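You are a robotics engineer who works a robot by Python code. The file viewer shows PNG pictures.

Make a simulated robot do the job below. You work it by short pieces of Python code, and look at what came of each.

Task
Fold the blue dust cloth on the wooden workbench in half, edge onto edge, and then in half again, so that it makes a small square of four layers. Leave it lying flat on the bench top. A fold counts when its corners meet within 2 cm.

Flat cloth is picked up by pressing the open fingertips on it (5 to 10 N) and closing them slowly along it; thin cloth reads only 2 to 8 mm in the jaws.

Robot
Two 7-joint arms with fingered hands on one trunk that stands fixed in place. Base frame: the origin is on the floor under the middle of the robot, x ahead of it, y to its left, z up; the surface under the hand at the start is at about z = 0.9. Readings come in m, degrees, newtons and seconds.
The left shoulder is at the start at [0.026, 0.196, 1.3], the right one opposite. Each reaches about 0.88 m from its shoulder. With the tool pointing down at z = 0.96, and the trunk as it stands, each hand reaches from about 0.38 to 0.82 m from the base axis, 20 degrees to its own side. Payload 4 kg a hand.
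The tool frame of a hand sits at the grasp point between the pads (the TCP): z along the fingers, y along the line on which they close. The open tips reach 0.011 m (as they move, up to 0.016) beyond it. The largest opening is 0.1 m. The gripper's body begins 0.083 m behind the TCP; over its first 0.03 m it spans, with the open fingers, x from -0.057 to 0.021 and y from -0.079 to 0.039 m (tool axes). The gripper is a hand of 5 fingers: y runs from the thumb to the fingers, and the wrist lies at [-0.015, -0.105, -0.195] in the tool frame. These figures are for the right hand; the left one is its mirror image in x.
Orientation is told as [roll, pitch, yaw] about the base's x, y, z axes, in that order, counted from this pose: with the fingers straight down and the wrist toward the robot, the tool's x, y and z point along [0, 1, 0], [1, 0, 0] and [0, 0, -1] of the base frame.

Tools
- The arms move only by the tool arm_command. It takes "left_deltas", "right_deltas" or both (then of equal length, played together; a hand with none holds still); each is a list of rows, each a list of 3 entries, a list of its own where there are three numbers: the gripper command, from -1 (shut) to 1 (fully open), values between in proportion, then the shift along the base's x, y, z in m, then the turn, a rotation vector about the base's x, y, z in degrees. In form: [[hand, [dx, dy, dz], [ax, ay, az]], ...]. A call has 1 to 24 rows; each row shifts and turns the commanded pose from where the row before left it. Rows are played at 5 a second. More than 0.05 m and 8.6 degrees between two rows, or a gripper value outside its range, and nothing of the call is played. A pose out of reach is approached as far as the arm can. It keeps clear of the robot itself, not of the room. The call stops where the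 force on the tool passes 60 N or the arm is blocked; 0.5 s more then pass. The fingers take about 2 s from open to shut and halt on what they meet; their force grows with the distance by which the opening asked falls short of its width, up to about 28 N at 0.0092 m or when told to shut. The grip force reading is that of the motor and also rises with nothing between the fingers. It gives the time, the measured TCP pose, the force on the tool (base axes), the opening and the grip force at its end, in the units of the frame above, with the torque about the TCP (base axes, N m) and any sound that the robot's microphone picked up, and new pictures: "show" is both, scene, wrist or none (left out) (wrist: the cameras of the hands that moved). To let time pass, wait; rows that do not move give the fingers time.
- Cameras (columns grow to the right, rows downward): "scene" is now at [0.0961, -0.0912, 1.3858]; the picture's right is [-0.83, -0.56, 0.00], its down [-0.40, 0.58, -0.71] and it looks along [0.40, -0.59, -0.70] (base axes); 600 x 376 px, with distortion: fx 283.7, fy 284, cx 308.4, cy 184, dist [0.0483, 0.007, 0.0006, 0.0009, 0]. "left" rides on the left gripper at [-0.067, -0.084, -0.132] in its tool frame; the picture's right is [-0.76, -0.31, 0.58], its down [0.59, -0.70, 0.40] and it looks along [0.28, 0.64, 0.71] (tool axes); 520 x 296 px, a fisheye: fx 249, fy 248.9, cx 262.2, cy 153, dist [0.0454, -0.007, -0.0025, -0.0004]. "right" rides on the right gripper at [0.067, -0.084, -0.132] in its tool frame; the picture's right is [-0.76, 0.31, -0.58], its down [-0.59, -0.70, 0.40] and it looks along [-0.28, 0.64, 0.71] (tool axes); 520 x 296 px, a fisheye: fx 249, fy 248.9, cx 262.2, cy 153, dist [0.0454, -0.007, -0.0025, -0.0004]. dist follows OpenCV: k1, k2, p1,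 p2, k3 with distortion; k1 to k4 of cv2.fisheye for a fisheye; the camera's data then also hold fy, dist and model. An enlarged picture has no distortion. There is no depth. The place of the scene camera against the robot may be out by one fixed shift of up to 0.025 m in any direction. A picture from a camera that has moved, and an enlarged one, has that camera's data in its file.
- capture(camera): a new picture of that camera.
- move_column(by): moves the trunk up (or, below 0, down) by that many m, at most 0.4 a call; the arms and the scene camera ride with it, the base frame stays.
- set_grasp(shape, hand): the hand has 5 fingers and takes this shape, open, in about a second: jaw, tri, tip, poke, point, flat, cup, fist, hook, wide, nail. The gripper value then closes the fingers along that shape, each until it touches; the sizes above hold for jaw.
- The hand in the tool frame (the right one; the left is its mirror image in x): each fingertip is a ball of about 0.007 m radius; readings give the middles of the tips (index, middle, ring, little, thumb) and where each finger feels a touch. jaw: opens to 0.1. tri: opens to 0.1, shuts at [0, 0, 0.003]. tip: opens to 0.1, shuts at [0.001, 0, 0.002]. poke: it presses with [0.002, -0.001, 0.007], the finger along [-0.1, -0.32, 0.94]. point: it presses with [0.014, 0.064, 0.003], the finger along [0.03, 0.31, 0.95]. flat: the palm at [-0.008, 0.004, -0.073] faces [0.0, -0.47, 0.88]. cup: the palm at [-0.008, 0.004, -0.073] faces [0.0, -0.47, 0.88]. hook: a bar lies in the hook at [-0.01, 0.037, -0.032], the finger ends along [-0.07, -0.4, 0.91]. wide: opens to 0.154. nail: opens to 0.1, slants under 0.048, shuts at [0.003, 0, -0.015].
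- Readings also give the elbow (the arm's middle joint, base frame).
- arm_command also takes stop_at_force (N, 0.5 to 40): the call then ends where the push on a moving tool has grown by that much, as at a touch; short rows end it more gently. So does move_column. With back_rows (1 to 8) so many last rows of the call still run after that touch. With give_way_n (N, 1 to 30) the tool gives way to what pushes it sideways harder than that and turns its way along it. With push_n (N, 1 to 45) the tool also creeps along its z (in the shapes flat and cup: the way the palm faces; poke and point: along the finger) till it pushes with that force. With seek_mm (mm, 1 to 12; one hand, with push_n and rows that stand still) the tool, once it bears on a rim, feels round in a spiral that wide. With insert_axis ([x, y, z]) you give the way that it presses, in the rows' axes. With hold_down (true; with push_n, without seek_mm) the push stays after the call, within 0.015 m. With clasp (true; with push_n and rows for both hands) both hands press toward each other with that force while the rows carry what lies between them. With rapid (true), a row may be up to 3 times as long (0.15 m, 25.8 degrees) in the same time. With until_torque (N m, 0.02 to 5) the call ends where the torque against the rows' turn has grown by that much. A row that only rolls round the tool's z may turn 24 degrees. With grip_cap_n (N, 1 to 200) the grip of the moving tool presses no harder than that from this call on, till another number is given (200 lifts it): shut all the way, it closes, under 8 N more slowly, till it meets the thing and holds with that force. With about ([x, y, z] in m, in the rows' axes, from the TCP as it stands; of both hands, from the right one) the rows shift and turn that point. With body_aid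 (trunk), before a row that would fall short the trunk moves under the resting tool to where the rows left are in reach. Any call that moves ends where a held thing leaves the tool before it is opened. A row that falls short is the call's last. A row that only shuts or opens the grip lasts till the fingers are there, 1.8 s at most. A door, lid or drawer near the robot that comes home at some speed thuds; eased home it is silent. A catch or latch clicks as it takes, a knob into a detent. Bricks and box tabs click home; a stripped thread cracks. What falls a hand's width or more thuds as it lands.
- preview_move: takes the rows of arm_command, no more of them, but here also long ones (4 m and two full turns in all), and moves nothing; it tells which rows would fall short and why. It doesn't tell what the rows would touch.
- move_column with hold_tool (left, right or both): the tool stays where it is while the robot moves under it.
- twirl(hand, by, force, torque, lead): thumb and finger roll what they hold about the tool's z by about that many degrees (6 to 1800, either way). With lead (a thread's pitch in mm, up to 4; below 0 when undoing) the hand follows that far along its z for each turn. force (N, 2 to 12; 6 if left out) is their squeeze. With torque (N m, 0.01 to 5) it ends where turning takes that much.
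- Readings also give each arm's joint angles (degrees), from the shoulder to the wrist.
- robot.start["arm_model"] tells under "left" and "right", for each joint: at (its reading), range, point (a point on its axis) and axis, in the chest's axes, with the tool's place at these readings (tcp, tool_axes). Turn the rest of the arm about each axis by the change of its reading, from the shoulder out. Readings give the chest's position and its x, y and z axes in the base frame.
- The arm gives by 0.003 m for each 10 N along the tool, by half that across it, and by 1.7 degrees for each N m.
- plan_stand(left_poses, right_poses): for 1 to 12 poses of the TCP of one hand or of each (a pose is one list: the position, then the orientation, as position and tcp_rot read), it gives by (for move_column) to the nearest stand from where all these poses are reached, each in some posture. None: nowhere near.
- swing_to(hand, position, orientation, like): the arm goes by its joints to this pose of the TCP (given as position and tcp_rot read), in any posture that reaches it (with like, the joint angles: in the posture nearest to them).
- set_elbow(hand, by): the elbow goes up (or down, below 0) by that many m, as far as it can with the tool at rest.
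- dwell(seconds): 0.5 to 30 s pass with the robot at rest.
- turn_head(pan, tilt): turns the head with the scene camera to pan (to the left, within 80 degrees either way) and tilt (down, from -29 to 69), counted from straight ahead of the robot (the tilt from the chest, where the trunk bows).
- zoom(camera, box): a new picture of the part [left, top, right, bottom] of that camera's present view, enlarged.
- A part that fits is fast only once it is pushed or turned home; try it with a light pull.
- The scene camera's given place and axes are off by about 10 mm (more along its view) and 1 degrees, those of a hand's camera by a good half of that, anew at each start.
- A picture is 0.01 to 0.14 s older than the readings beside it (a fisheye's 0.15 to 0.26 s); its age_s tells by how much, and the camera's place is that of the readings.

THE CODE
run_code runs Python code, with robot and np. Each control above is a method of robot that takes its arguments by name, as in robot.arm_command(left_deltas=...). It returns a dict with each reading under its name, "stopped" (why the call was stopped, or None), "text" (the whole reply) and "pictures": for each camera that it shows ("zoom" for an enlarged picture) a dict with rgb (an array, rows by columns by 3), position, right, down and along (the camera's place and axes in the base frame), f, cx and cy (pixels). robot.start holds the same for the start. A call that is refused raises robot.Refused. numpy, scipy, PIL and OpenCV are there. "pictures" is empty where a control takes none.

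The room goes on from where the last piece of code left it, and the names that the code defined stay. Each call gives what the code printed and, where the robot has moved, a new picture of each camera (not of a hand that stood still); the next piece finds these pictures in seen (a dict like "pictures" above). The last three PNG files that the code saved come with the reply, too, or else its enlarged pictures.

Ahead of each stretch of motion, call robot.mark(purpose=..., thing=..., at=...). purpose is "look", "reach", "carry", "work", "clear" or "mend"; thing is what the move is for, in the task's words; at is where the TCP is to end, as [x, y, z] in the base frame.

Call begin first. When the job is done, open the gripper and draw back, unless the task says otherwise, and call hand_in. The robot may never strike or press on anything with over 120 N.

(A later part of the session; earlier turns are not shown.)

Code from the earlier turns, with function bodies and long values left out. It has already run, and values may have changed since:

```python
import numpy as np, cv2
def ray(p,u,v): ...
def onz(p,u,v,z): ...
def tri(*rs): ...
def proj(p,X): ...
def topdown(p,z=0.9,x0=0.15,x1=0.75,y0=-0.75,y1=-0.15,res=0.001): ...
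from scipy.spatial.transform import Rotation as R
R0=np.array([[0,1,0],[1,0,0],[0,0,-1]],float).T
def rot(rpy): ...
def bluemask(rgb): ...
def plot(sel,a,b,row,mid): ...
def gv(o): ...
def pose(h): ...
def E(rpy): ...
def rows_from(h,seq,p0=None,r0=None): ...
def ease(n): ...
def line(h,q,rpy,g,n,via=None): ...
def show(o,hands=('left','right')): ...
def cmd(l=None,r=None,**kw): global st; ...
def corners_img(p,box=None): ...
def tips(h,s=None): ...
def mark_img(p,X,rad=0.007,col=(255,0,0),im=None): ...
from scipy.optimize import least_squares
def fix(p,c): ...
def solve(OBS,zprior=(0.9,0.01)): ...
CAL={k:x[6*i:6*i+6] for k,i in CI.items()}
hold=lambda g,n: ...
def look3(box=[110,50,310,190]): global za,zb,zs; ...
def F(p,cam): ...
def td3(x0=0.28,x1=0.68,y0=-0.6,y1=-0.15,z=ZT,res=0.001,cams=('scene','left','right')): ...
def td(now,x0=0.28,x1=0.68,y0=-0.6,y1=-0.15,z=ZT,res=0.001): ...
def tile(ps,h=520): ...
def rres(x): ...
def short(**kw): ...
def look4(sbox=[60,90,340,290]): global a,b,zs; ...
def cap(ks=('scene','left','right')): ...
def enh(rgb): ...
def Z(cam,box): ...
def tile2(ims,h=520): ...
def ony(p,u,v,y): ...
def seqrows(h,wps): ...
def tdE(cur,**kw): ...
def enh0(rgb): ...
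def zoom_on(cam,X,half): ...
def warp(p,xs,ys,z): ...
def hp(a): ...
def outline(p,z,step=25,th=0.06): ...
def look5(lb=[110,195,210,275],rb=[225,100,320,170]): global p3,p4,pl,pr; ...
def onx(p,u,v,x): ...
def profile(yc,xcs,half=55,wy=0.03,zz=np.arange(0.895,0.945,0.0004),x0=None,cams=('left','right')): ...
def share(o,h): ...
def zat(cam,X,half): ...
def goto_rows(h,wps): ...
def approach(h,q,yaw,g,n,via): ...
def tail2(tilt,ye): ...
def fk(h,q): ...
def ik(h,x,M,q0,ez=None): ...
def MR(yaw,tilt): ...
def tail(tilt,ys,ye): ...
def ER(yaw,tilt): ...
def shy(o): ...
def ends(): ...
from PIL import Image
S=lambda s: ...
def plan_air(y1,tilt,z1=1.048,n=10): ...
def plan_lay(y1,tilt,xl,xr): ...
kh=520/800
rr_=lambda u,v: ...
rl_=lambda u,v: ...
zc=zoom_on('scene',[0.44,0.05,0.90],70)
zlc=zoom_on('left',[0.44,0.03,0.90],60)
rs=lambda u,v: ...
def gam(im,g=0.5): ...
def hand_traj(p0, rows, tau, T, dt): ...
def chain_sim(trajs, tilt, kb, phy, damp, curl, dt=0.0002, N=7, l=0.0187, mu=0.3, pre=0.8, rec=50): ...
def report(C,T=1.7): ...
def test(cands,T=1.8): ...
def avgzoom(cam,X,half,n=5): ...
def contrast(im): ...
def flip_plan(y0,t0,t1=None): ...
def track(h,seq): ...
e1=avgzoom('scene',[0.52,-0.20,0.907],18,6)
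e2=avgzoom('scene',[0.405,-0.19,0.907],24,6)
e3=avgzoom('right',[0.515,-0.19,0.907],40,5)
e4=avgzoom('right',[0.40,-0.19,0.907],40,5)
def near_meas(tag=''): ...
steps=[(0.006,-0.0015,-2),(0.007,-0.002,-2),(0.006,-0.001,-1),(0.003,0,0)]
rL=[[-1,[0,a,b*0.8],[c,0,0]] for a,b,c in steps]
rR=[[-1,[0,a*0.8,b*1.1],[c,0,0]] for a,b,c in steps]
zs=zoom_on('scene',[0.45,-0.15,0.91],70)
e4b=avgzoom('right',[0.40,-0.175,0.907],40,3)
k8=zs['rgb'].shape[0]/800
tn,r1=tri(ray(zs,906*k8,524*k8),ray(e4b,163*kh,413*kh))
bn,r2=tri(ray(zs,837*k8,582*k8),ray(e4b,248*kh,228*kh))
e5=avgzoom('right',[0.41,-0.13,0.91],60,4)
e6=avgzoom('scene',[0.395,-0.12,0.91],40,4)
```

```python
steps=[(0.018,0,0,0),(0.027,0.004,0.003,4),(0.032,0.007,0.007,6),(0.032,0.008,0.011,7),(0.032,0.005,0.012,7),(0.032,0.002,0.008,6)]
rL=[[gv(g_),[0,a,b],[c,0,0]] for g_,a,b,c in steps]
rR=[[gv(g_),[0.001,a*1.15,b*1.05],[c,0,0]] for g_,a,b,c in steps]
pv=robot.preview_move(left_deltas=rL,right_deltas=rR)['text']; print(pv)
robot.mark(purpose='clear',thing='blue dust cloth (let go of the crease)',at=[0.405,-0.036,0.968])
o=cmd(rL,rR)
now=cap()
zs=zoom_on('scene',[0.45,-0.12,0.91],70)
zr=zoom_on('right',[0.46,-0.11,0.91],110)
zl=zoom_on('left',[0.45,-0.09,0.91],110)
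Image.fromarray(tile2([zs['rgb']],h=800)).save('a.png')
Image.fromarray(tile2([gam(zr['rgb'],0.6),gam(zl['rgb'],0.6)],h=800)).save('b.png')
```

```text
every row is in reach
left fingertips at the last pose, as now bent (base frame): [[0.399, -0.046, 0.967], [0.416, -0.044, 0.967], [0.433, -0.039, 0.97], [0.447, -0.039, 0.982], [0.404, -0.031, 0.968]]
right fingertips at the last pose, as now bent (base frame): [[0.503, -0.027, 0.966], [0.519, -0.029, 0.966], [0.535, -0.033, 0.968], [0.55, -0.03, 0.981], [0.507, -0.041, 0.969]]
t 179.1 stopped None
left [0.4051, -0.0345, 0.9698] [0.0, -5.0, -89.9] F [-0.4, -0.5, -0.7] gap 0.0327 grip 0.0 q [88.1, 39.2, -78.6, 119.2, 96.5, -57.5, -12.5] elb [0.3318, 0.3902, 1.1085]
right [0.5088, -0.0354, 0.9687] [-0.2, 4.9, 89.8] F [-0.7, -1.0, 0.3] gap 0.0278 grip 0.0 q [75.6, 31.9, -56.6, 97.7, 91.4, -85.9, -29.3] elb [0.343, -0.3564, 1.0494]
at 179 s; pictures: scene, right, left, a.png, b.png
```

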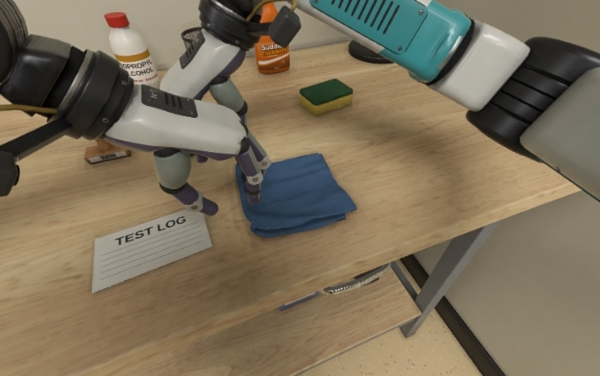

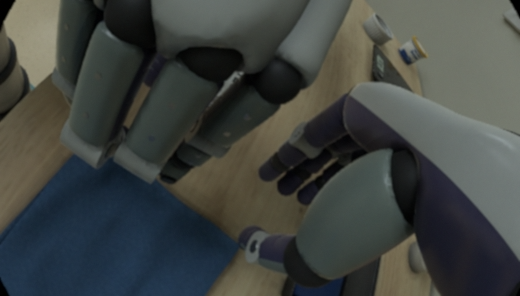

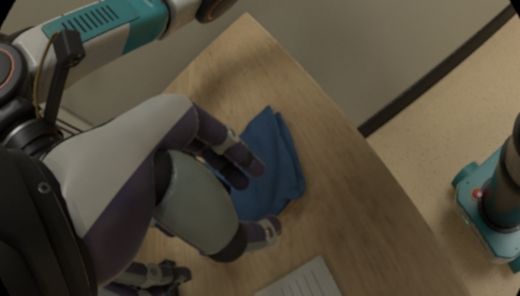

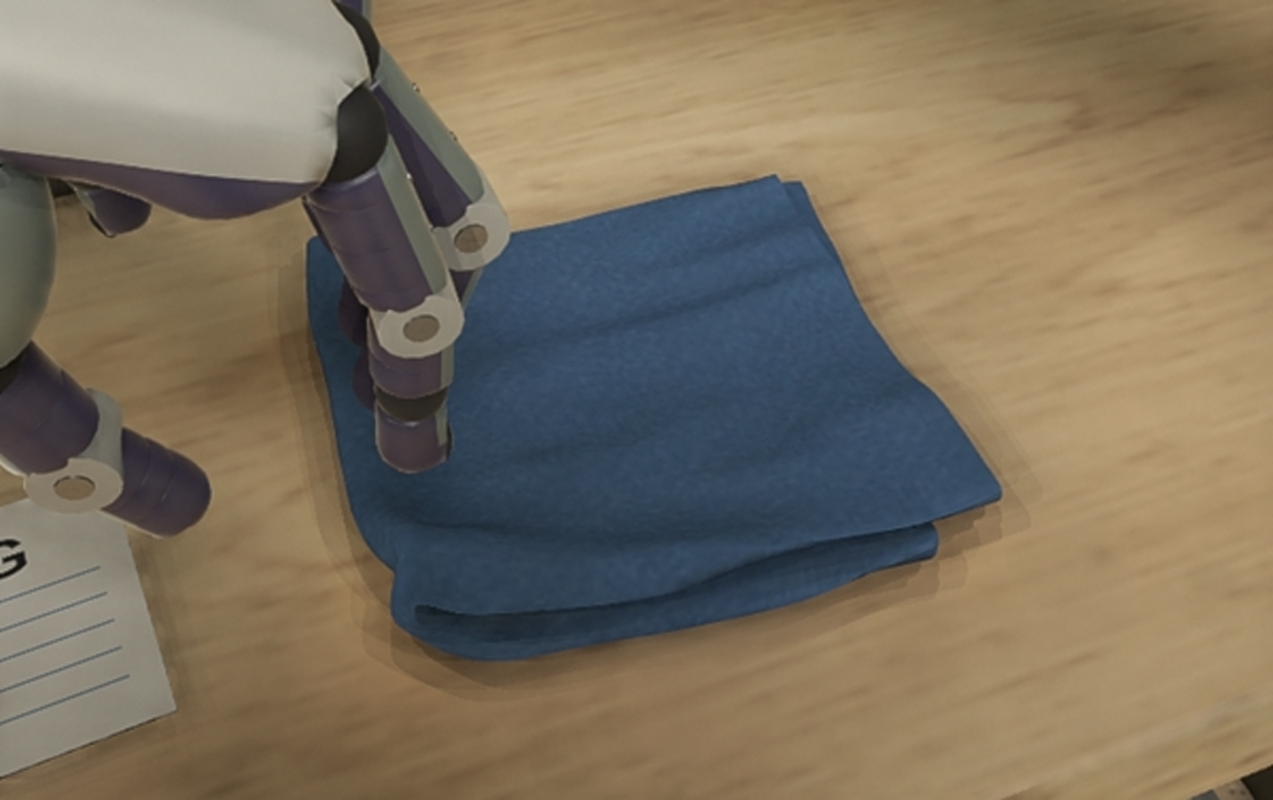

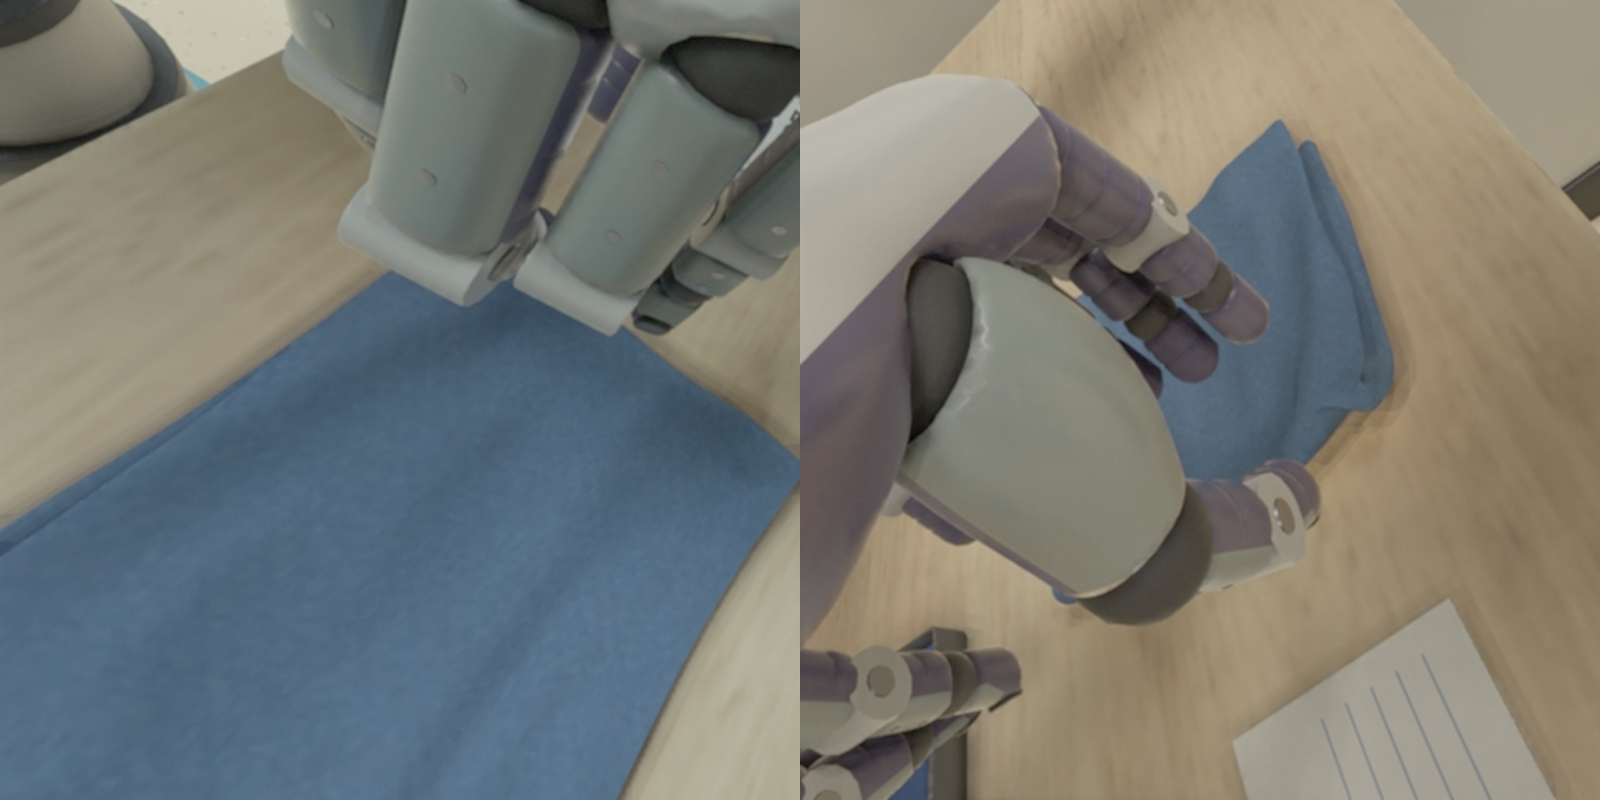

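```python
zlc2=avgzoom('left',[0.44,0.02,0.90],55,3)
zc2=avgzoom('scene',[0.44,0.05,0.90],70,3)
n1=avgzoom('left',[0.385,-0.13,0.91],45,5)
n2=avgzoom('scene',[0.39,-0.125,0.91],42,5)
Image.fromarray(tile2([zc2['rgb'],zlc2['rgb']],h=700)).save('a.png')
Image.fromarray(tile2([contrast(n1['rgb']),contrast(n2['rgb'])],h=720)).save('b.png')
```

```text
at 179 s; pictures: a.png, b.png
```

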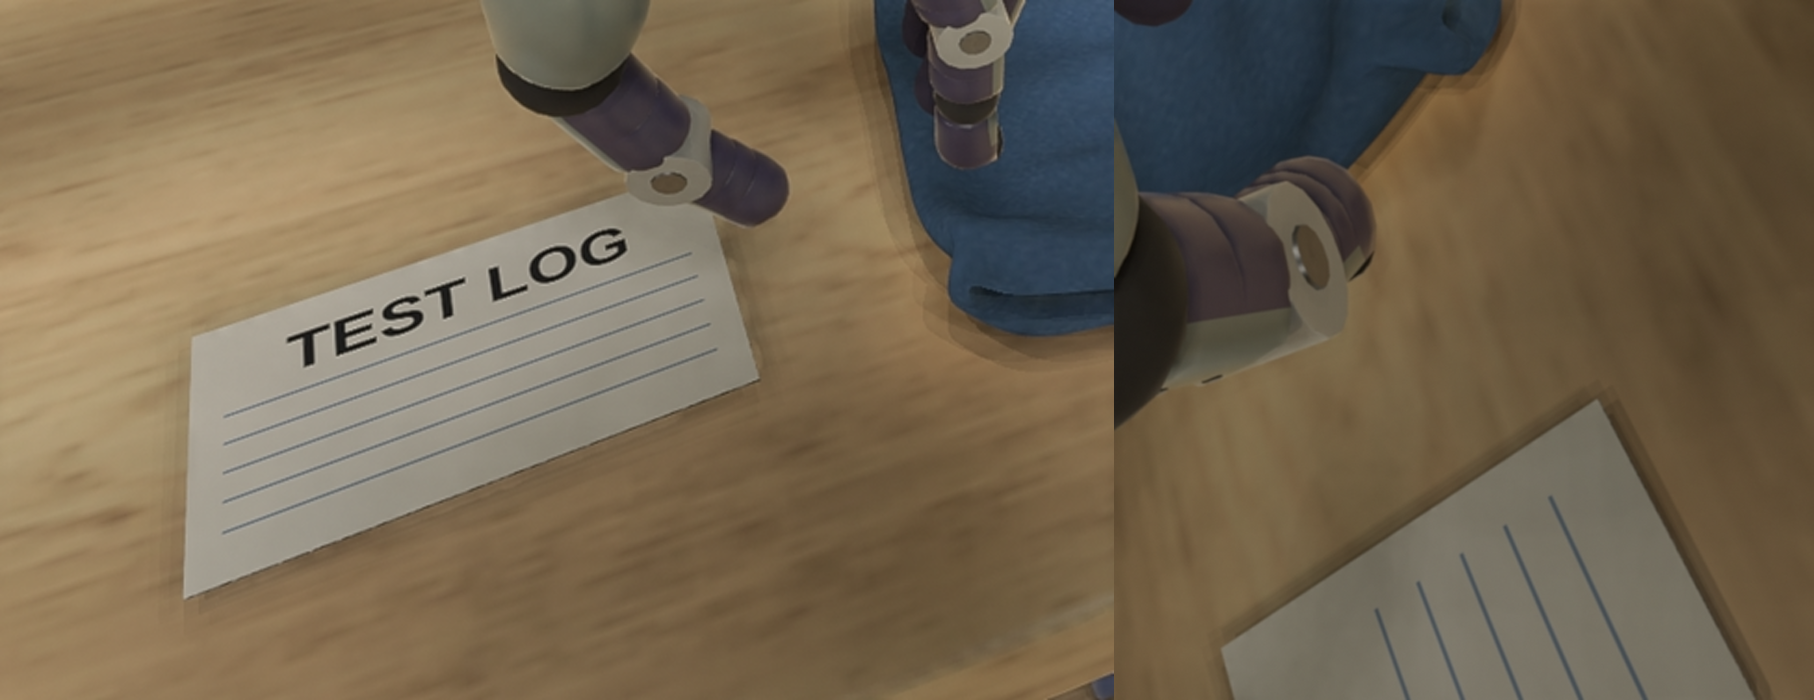

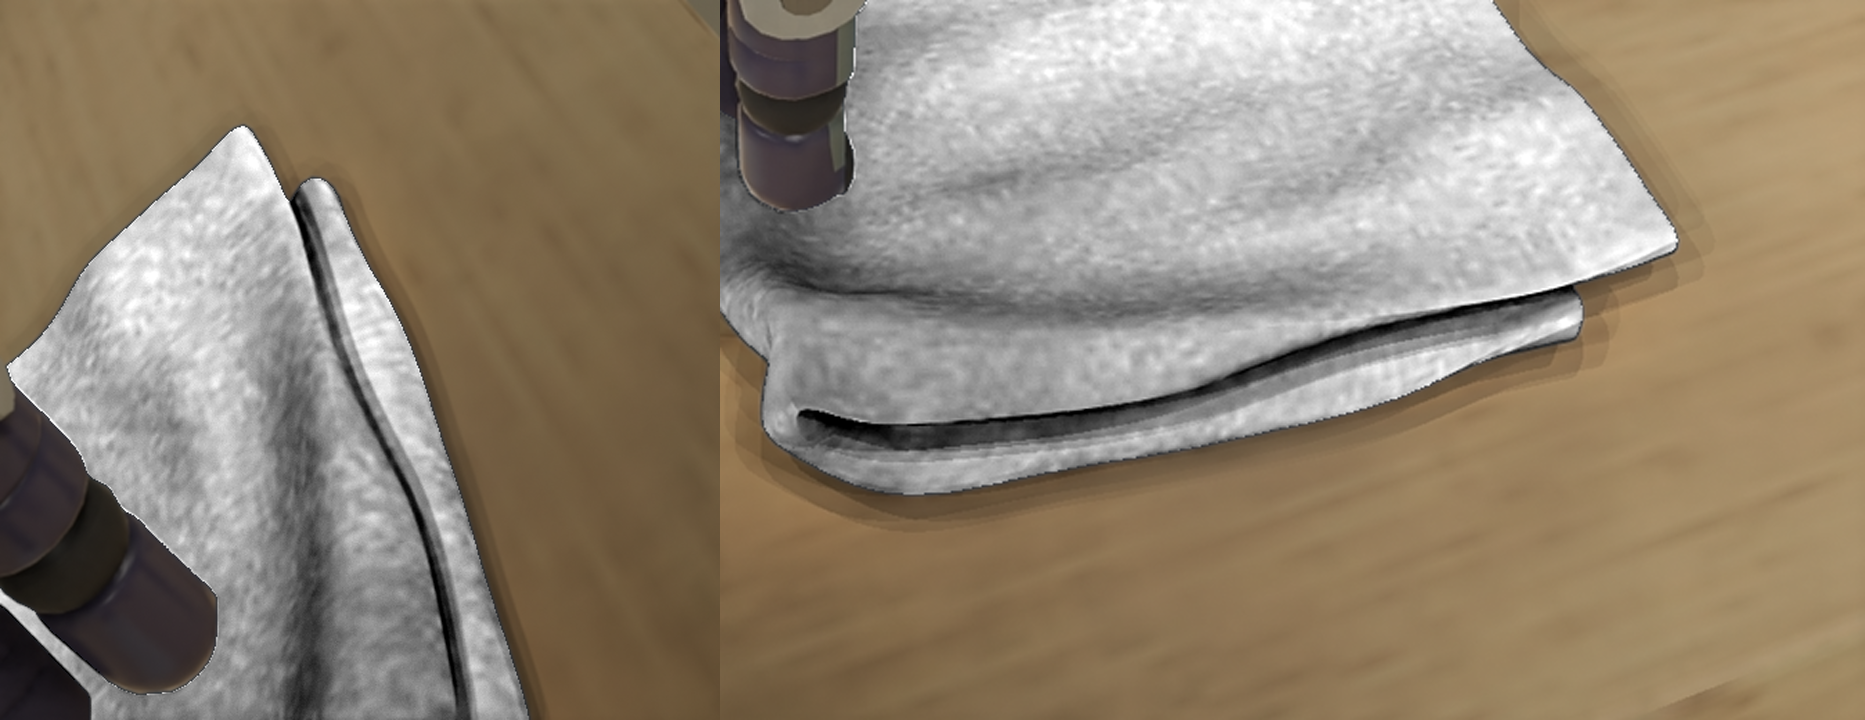

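```python
k7=520/700; kc=zc2['rgb'].shape[0]/700
L1=lambda u,v:ray(zlc,(u-1114)*k7,v*k7); L2=lambda u,v:ray(zlc2,(u-1114)*k7,v*k7)
cardpts=[]
for a,b in [((1493,426),(1598,400)),((1240,583),(1221,649)),((1354,553),(1376,608)),((1469,483),(1551,496))]:
    X,r_=tri(L1(*a),L2(*b)); cardpts.append(X); print(X,np.round(r_,4), onz(zlc2,(b[0]-1114)*k7,b[1]*k7,0.9005),onz(zlc,(a[0]-1114)*k7,a[1]*k7,0.9005))
# fingertip check
tp=tips('left'); print('thumb',tp[4],proj(zc2,tp[4])[0]/kc,'seen about (757,192)'); print('index',tp[0],proj(zc2,tp[0])[0]/kc,'seen about (968,140)')
print('index in left cam',proj(n1,tp[0])[0]*720/520,'seen about (152,628)')
```

```text
[0.4052 0.0013 0.8987] [0.0003 0.0003] [0.4049 0.0019 0.9005] [0.4044 0.0004 0.9005]
[0.4814 0.0063 0.8988] [0.0008 0.0008] [0.4811 0.0069 0.9005] [0.4795 0.0051 0.9005]
[0.4515 0.0119 0.899 ] [0.0006 0.0006] [0.4513 0.0124 0.9005] [0.4501 0.011  0.9005]
[0.4178 0.0098 0.8988] [0.0004 0.0004] [0.4176 0.0103 0.9005] [0.4168 0.0089 0.9005]
thumb [ 0.4057 -0.0112  0.965 ] [753.2924 215.3425] seen about (757,192)
index [ 0.3994 -0.0572  0.9682] [964.6398 163.9393] seen about (968,140)
index in left cam [167.4299 620.2142] seen about (152,628)
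at 179 s; pictures: none, as the robot has not moved
```

```python
raw=robot.zoom(camera='scene',box=[100,100,200,200])['pictures']['zoom']
def unfix(p,c):
    M2=np.stack([p['right'],p['down'],p['along']],1); M=M2@R.from_rotvec(c[3:6]).as_matrix().T
    q=dict(p); q['position']=p['position']-M@c[:3]; q['right'],q['down'],q['along']=M.T; return q
c_cur=CAL['scene'].copy()
zc2r=unfix(zc2,c_cur); zcr=unfix(zc,c_cur); n2r=unfix(n2,c_cur)
P3=[np.array([0.4047,0.0012,0.9005]),np.array([0.4803,0.006,0.9005]),np.array([0.4507,0.0117,0.9005]),np.array([0.4172,0.0096,0.9005])]
obs=[(zc2r,P3[0],(759,379)),(zc2r,P3[2],(691,253)),(zc2r,P3[3],(717,349)),(zcr,P3[1],(702,168)),(zcr,P3[0],(762,378)),(zc2r,tp[4],(757,192)),(zc2r,tp[0],(968,140))]
kn2=n2['rgb'].shape[0]/720; kn1=520/720
def resid(c):
    r=[]
    for p,X,uv in obs: r+=list(proj(fix(p,c),X)[0]/kc-np.array(uv))
    for a,b in [((1677,245),(243,126)),((1581,330),(318,178))]:
        X,e=tri(ray(fix(n2r,c),(a[0]-720)*kn2,a[1]*kn2),ray(n1,b[0]*kn1,b[1]*kn1)); r.append(e[0]*4000)
    return r+list((c[3:]-c_cur[3:])*300)+list((c[:3]-c_cur[:3])*150)
s_=least_squares(resid,c_cur); print(s_.x,np.round(s_.fun,1))
CAL['scene']=s_.x; n2=fix(n2r,s_.x)
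for a,b in [((1677,245),(243,126)),((1581,330),(318,178))]:
    print(tri(ray(n2,(a[0]-720)*kn2,a[1]*kn2),ray(n1,b[0]*kn1,b[1]*kn1)))
def edge3d(pa,A,pb,Bc):
    # A: points in picture a; Bc: polyline in picture b
    Bc=np.array(Bc,float); t=np.linspace(0,len(Bc)-1,300); Bi=np.stack([np.interp(t,np.arange(len(Bc)),Bc[:,i]) for i in (0,1)],1)
    rb=[ray(pb,u,v) for u,v in Bi]; out=[]
    for u,v in A:
        ra=ray(pa,u,v); c=[tri(ra,r_) for r_ in rb]; j=int(np.argmin([x[1][0] for x in c])); out.append((c[j][0].round(4),round(c[j][1][0],4)))
    return out
sc_=lambda L:[((u-720)*kn2,v*kn2) for u,v in L]; lc_=lambda L:[(u*kn1,v*kn1) for u,v in L]
print('bottom edge'); 
for x in edge3d(n2,sc_([(1570,341),(1490,357),(1400,398),(1300,428),(1150,455),(1000,485)]),n1,lc_([(325,180),(340,205),(375,275),(410,345),(440,440),(470,540),(500,635),(530,718)])): print(x)
print('top edge')
for x in edge3d(n2,sc_([(1660,258),(1570,285),(1450,307),(1350,332),(1250,367),(1150,398),(1000,418)]),n1,lc_([(247,127),(270,160),(292,205),(312,280),(335,350),(365,420),(400,485),(425,560),(445,640),(455,718)])): print(x)
```

```text
[-0.0178  0.0048  0.0246  0.005   0.0119 -0.007 ] [ 1.7  0.5  1.1 -0.6  1.2  1.   0.8 -1.9  1.9  0.8 -4.9 -1.1 -1.   2.4
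  0.1  2.9  3.   5.  -4.4 -1.   1.1  0.3]
(array([ 0.3819, -0.1854,  0.9159]), [3.627047848891255e-05, 3.627047848892198e-05])
(array([ 0.3755, -0.1658,  0.9128]), [0.0007340714570780504, 0.0007340714570780794])
bottom edge
(array([ 0.3759, -0.1645,  0.909 ]), 0.0)
(array([ 0.3756, -0.1505,  0.9121]), 0.0)
(array([ 0.3773, -0.1369,  0.9066]), 0.0)
(array([ 0.3802, -0.1219,  0.903 ]), 0.0)
(array([ 0.3835, -0.0992,  0.9036]), 0.0)
(array([ 0.3869, -0.0769,  0.9031]), 0.0)
top edge
(array([ 0.3815, -0.1823,  0.9146]), 0.0)
(array([ 0.3808, -0.1662,  0.9161]), 0.0)
(array([ 0.3826, -0.1469,  0.9175]), 0.0)
(array([ 0.3853, -0.1318,  0.9154]), 0.0)
(array([ 0.3868, -0.1164,  0.9126]), 0.0)
(array([ 0.3873, -0.1007,  0.9122]), 0.0)
(array([ 0.389 , -0.0785,  0.9162]), 0.0)
at 179 s; pictures: 896_zoom.png
```

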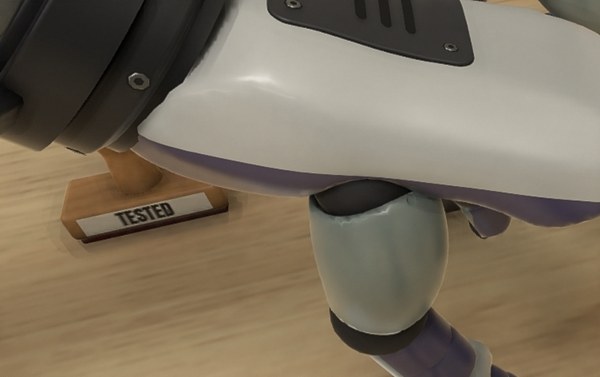

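```python
r1=avgzoom('right',[0.50,-0.06,0.915],45,4)
s1=avgzoom('scene',[0.45,-0.055,0.915],45,4)
l1=avgzoom('left',[0.44,-0.05,0.915],75,4)
Image.fromarray(tile2([gam(s1['rgb'],0.7)],h=800)).save('a.png')
Image.fromarray(tile2([gam(r1['rgb'],0.6),gam(l1['rgb'],0.6)],h=800)).save('b.png')
```

```text
at 179 s; pictures: a.png, b.png
```

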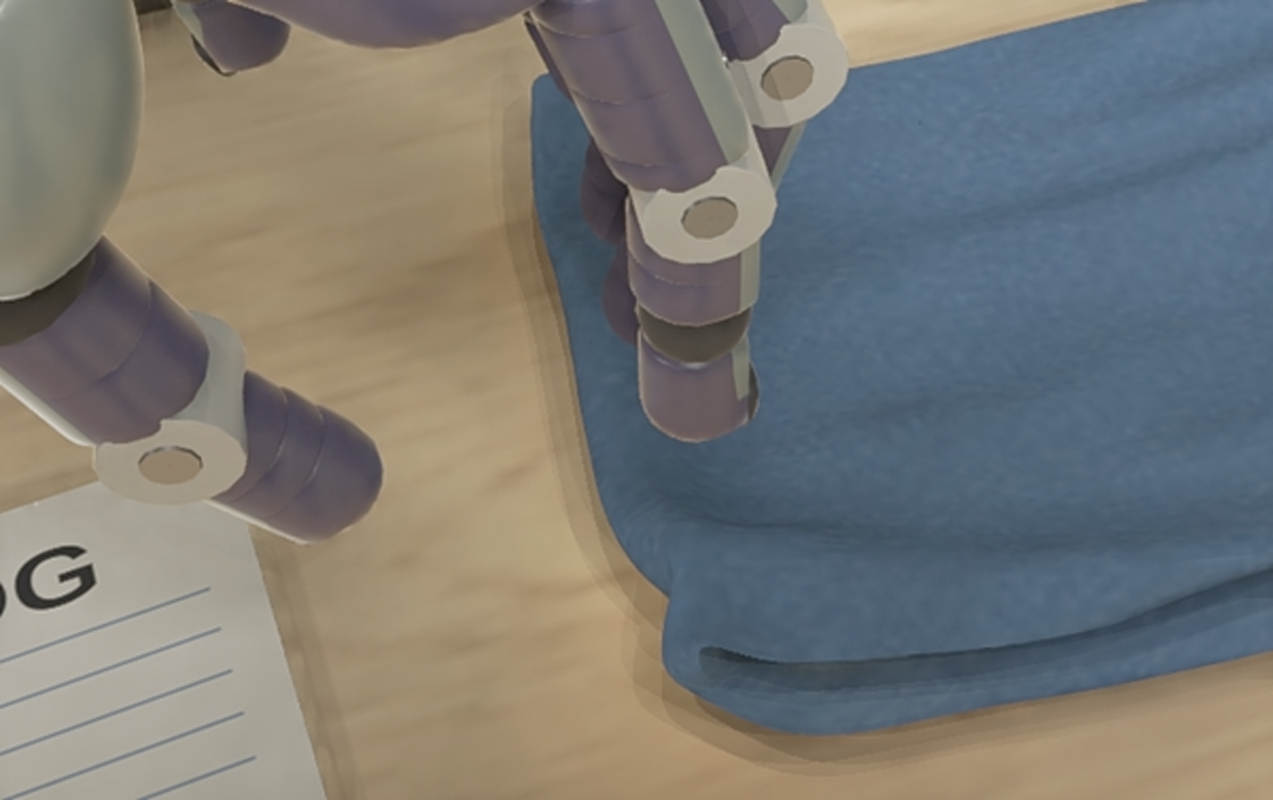

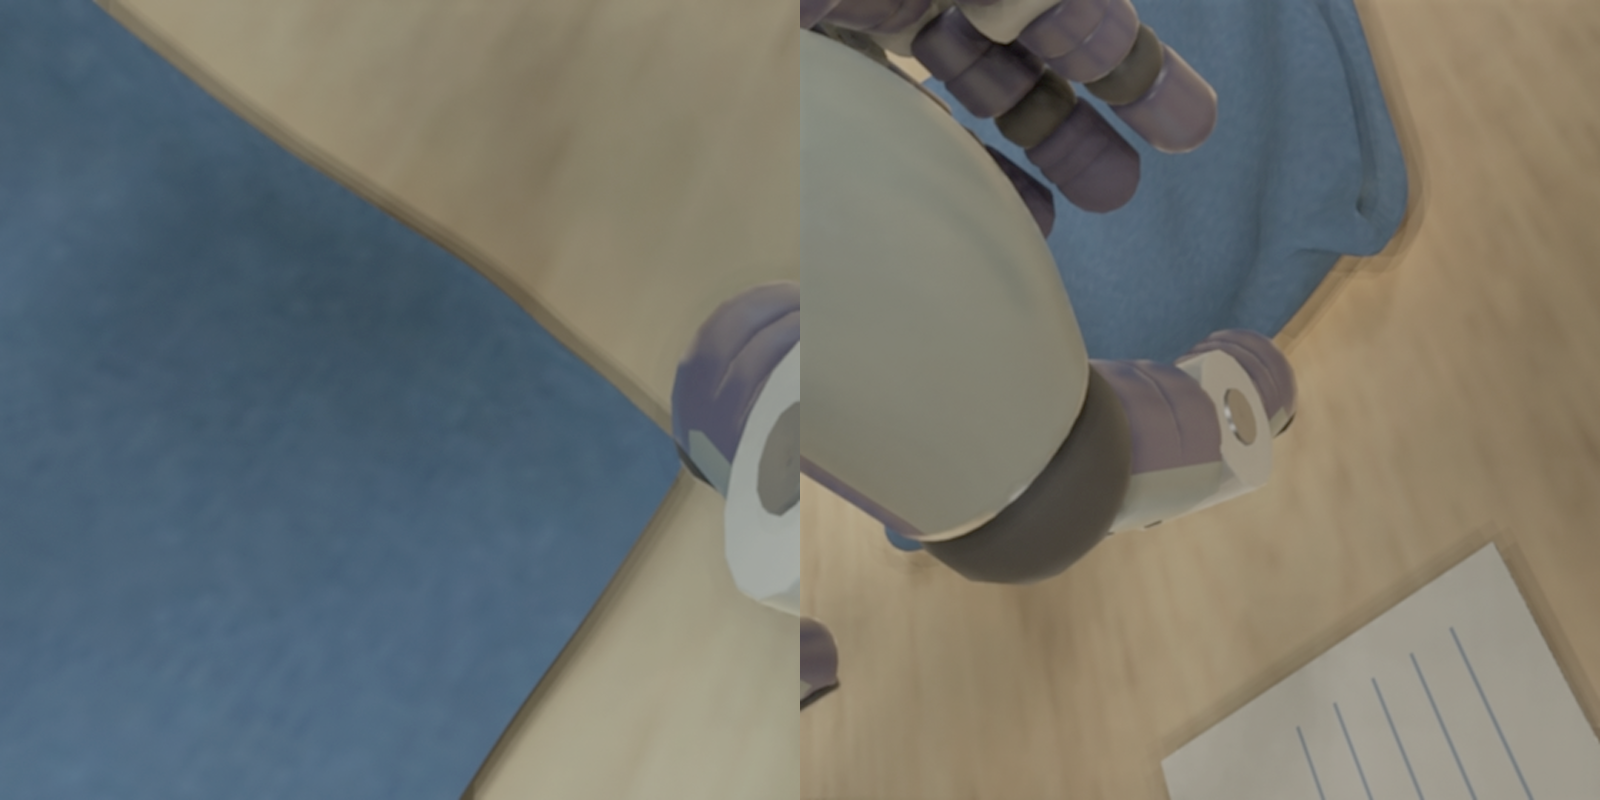

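```python
k8=s1['rgb'].shape[0]/800
S1=lambda u,v:ray(s1,u*k8,v*k8); R1=lambda u,v:ray(r1,u*kh,v*kh); Lq=lambda u,v:ray(l1,(u-800)*kh,v*kh)
print('far end',tri(S1(538,80),R1(688,450),Lq(890,540)),tri(S1(538,80),R1(688,450)))
print('hole',tri(S1(702,655),Lq(1358,208)))
print('near apex',tri(S1(665,660),Lq(1375,255)))
print('notch',tri(S1(668,595),Lq(1340,256)))
print('ridge mid'); 
for x in edge3d(s1,[(u*k8,v*k8) for u,v in [(535,200),(560,300),(580,400)]],r1,[(u*kh,v*kh) for u,v in [(95,0),(250,120),(450,252),(560,340),(670,432)]]): print(x)
print(tips('left'),tips('right'))
```

```text
far end (array([ 0.5278, -0.0555,  0.917 ]), [0.0009451061739364702, 0.0005208824829508971, 0.0007014374981481434]) (array([ 0.5266, -0.056 ,  0.9182]), [0.00050880524136809, 0.0005088052413680881])
hole (array([ 0.3932, -0.0514,  0.9254]), [0.0004898454487920421, 0.0004898454487922098])
near apex (array([ 0.3972, -0.0461,  0.9194]), [0.0009743677944750711, 0.0009743677944749847])
notch (array([ 0.403 , -0.0483,  0.9238]), [0.0021722750657781793, 0.002172275065778259])
ridge mid
(array([ 0.5036, -0.05  ,  0.912 ]), 0.0)
(array([ 0.4785, -0.0488,  0.9125]), 0.0)
(array([ 0.4554, -0.0469,  0.9133]), 0.0)
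[[ 0.3994 -0.0572  0.9682]
 [ 0.4159 -0.0576  0.9688]
 [ 0.4328 -0.0586  0.9711]
 [ 0.4484 -0.0592  0.9833]
 [ 0.4057 -0.0112  0.965 ]] [[ 0.5021 -0.013   0.9626]
 [ 0.5194 -0.0129  0.9631]
 [ 0.5362 -0.0121  0.9654]
 [ 0.5512 -0.0094  0.9775]
 [ 0.5081 -0.0598  0.9674]]
at 179 s; pictures: none, as the robot has not moved
```

```python
robot.mark(purpose='reach',thing='blue dust cloth (near edge of the lower half, to pin it)',at=[0.38,-0.142,0.912])
o=robot.set_grasp(shape='poke',hand='right'); st=o; show(o); print(o['right_fingertips'])
def Rpin(tilt,lean,yaw=90): return R.from_rotvec([0,-lean,0],degrees=True)*ER(yaw,tilt)
def tcp_for(h,tipxyz,Rr,idx=0):
    M=Rr.as_matrix()@R0
    return np.array(tipxyz)-M@np.array(st[h+'_fingertips'][idx]),M
for tilt,lean in [(0,30),(10,30),(10,25),(19,30)]:
    p,M=tcp_for('right',[0.38,-0.142,0.911],Rpin(tilt,lean))
    print(tilt,lean,p,(p+np.array(st['right_fingertips'])@M.T).round(3).tolist(),'cam',p+M@[0.067,-0.084,-0.132],'dir',M@[-0.1,-0.32,0.94])
```

```text
t 180.7 stopped None
left [0.4051, -0.0346, 0.9698] [0.0, -5.0, -89.9] F [-0.3, 0.0, 0.5] gap 0.0327 grip 0.1 q [88.1, 39.2, -78.6, 119.2, 96.6, -57.5, -12.5] elb [0.3313, 0.3884, 1.108]
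right [0.5089, -0.0354, 0.9687] [-0.2, 4.9, 89.8] F [0.5, 0.3, -0.2] gap 0.0001 grip 0.0 q [75.6, 31.9, -56.6, 97.7, 91.3, -85.9, -29.3] elb [0.343, -0.3564, 1.0494]
[[0.001, 0.0105, 0.0031], [-0.0084, -0.008, -0.0253], [-0.0234, -0.0145, -0.0368], [-0.0362, -0.0138, -0.0399], [0.0376, 0.0393, -0.0284]]
0 30 [ 0.3793 -0.1525  0.9142] [[0.38, -0.142, 0.911], [0.374, -0.16, 0.94], [0.381, -0.167, 0.958], [0.391, -0.166, 0.967], [0.333, -0.113, 0.92]] cam [ 0.2553 -0.2365  0.995 ] dir [ 0.5566 -0.32   -0.7641]
10 30 [ 0.3803 -0.1529  0.9126] [[0.38, -0.142, 0.911], [0.376, -0.165, 0.937], [0.384, -0.174, 0.953], [0.393, -0.173, 0.963], [0.33, -0.119, 0.924]] cam [ 0.2645 -0.2585  0.979 ] dir [ 0.5772 -0.1519 -0.7998]
10 25 [ 0.3804 -0.1529  0.9125] [[0.38, -0.142, 0.911], [0.378, -0.165, 0.937], [0.387, -0.174, 0.953], [0.398, -0.173, 0.961], [0.332, -0.119, 0.928]] cam [ 0.2709 -0.2585  0.9888] dir [ 0.5053 -0.1519 -0.8471]
19 30 [ 0.3811 -0.1529  0.9111] [[0.38, -0.142, 0.911], [0.378, -0.169, 0.934], [0.386, -0.179, 0.949], [0.396, -0.179, 0.958], [0.329, -0.125, 0.927]] cam [ 0.2744 -0.2753  0.962 ] dir [ 0.5831  0.0035 -0.8099]
at 181 s; pictures: scene, right
```

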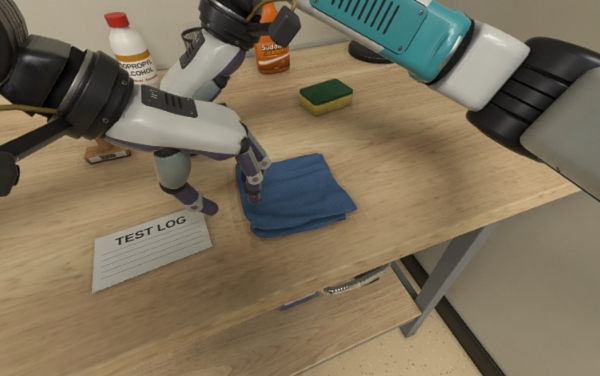

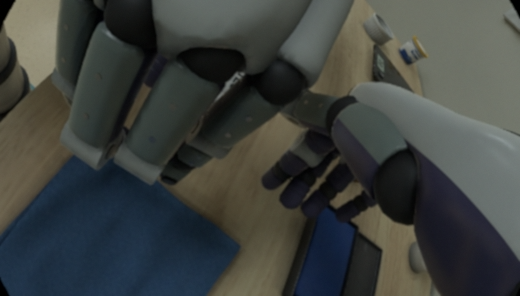

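```python
o=robot.dwell(seconds=0.6); st=o; print(o['right_fingertips'],o['right_finger_gap'],o['right_shape'],o['right_position']); print([l for l in o['text'].split('\n') if 'touch' in l])
now=cap()
Image.fromarray(tile2([gam(now['right']['rgb'],0.7),gam(now['left']['rgb'],0.7)],h=500)).save('a.png')
```

```text
[[0.001, 0.0105, 0.0031], [-0.0095, -0.0118, -0.0321], [-0.0247, -0.0171, -0.0405], [-0.0355, -0.0164, -0.0488], [0.0374, 0.0382, -0.0283]] 0.0001 poke [0.5089, -0.0354, 0.9687]
[]
at 181 s; pictures: scene, a.png
```

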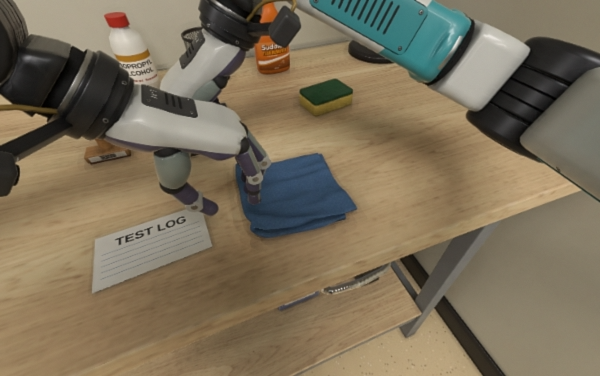

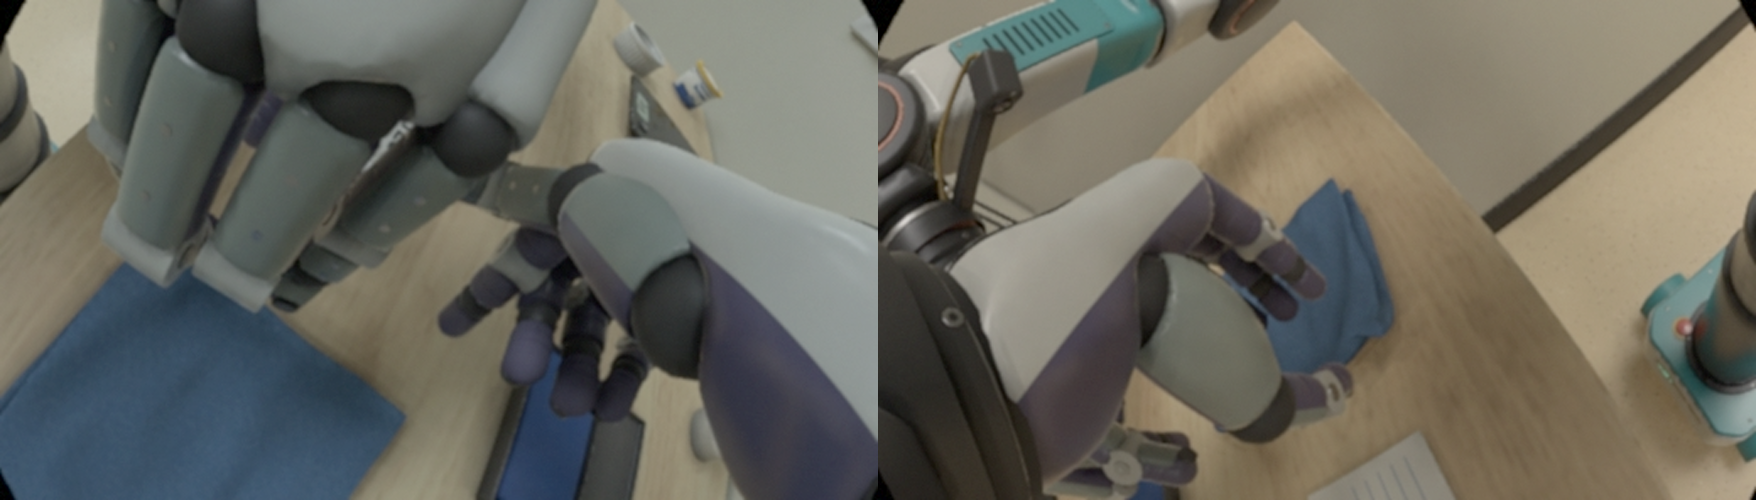

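```python
pl,rl=pose('left'); pr,rr=pose('right')
W_=[((0.511,-0.05,0.970),-2,0),((0.512,-0.085,0.971),2,0),((0.509,-0.125,0.970),7,0),((0.495,-0.16,0.968),11,3),((0.465,-0.18,0.965),14,9),((0.43,-0.183,0.961),15,15),((0.398,-0.174,0.955),15,21),((0.376,-0.161,0.947),15,25),((0.367,-0.152,0.940),15,27)]
Rr=rows_from('right',[(-1,p,Rpin(t,l_)) for p,t,l_ in W_])
n=len(W_); tl=np.array([0.406,-0.043,0.943])
Lr=rows_from('left',[(gv(0.032),pl+(tl-pl)*S(max(0,(i-1))/(n-2)),ER(-90,-5+9*S(max(0,(i-1))/(n-2)))) for i in range(n)])
pv=robot.preview_move(left_deltas=Lr,right_deltas=Rr)['text']; print(pv)
print(np.linalg.norm([r_[1] for r_ in Rr],axis=1),np.linalg.norm([r_[2] for r_ in Rr],axis=1))
CP=np.array(st['chest position'])
for q,err,el,wr in track('right',[(-1,p,Rpin(t,l_)) for p,t,l_ in W_]): print(q.round(0),round(err,3),el.round(2),wr.round(2))
```

```text
every row is in reach
left fingertips at the last pose, as now bent (base frame): [[0.4, -0.066, 0.937], [0.417, -0.066, 0.938], [0.434, -0.067, 0.94], [0.449, -0.07, 0.952], [0.407, -0.019, 0.941]]
right fingertips at the last pose, as now bent (base frame): [[0.365, -0.142, 0.94], [0.361, -0.173, 0.97], [0.371, -0.18, 0.983], [0.378, -0.181, 0.994], [0.316, -0.124, 0.957]]
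[0.0148 0.035  0.0401 0.0377 0.0362 0.0354 0.0338 0.0268 0.0145] [2.9129 4.     5.     4.9996 6.7076 6.0827 6.     4.     2.    ]
[ 74.  34. -54.  98.  94. -85. -32.] 0.0 [ 0.33 -0.37  1.05] [ 0.53 -0.15  1.17]
[ 71.  39. -51.  98.  98. -84. -38.] 0.0 [ 0.31 -0.4   1.04] [ 0.53 -0.2   1.16]
[ 67.  45. -46.  98. 104. -83. -44.] 0.0 [ 0.28 -0.42  1.03] [ 0.52 -0.25  1.15]
[ 61.  52. -42. 102. 108. -79. -50.] 0.0 [ 0.25 -0.46  1.03] [ 0.5  -0.3   1.14]
[ 52.  61. -36. 110. 112. -72. -57.] 0.0 [ 0.2  -0.49  1.03] [ 0.45 -0.33  1.13]
[ 43.  70. -33. 120. 114. -62. -61.] 0.0 [ 0.15 -0.51  1.05] [ 0.4  -0.34  1.12]
[ 37.  79. -32. 130. 114. -49. -65.] 0.0 [ 0.11 -0.53  1.08] [ 0.35 -0.33  1.11]
[ 33.  84. -33. 137. 111. -40. -66.] 0.0 [ 0.09 -0.54  1.1 ] [ 0.32 -0.31  1.1 ]
[ 31.  85. -35. 140. 107. -35. -65.] 0.0 [ 0.09 -0.54  1.11] [ 0.31 -0.3   1.09]
at 181 s; pictures: scene
```

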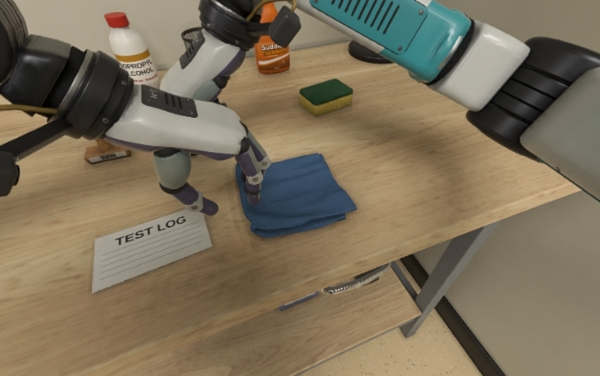

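```python
o=cmd(Lr,Rr)
print(o['right_fingertips']); print(tips('right'),tips('left'))
now=cap()
zs=zoom_on('scene',[0.42,-0.12,0.91],70)
zr=avgzoom('right',[0.44,-0.17,0.91],70,3)
zl=zoom_on('left',[0.39,-0.11,0.91],80)
Image.fromarray(tile2([zs['rgb']],h=800)).save('a.png')
Image.fromarray(tile2([gam(zr['rgb'],0.6),gam(zl['rgb'],0.6)],h=800)).save('b.png')
```

```text
t 183.8 stopped None
left [0.407, -0.0438, 0.9443] [0.1, 3.6, -89.9] F [0.2, -0.7, -0.1] gap 0.0327 grip 0.1 q [91.1, 33.1, -83.9, 116.2, 92.7, -61.9, -7.9] elb [0.3514, 0.3583, 1.1189]
right [0.3648, -0.155, 0.9416] [-27.6, -13.4, 97.0] F [1.1, 0.6, -0.4] gap 0.0001 grip 0.0 q [26.5, 85.9, -29.6, 139.8, 109.0, -35.5, -66.6] elb [0.0847, -0.5365, 1.1101]
[[0.001, 0.0105, 0.0031], [-0.0095, -0.0118, -0.0321], [-0.0247, -0.0171, -0.0405], [-0.0355, -0.0164, -0.0488], [0.0361, 0.0381, -0.0284]]
[[ 0.364  -0.1441  0.9409]
 [ 0.3607 -0.1747  0.9708]
 [ 0.3713 -0.182   0.9837]
 [ 0.3772 -0.1835  0.9959]
 [ 0.3157 -0.1257  0.9586]] [[ 0.4013 -0.066   0.9393]
 [ 0.4178 -0.0664  0.9399]
 [ 0.4347 -0.0679  0.942 ]
 [ 0.4503 -0.0703  0.954 ]
 [ 0.4076 -0.0201  0.943 ]]
at 184 s; pictures: scene, right, left, a.png, b.png
```

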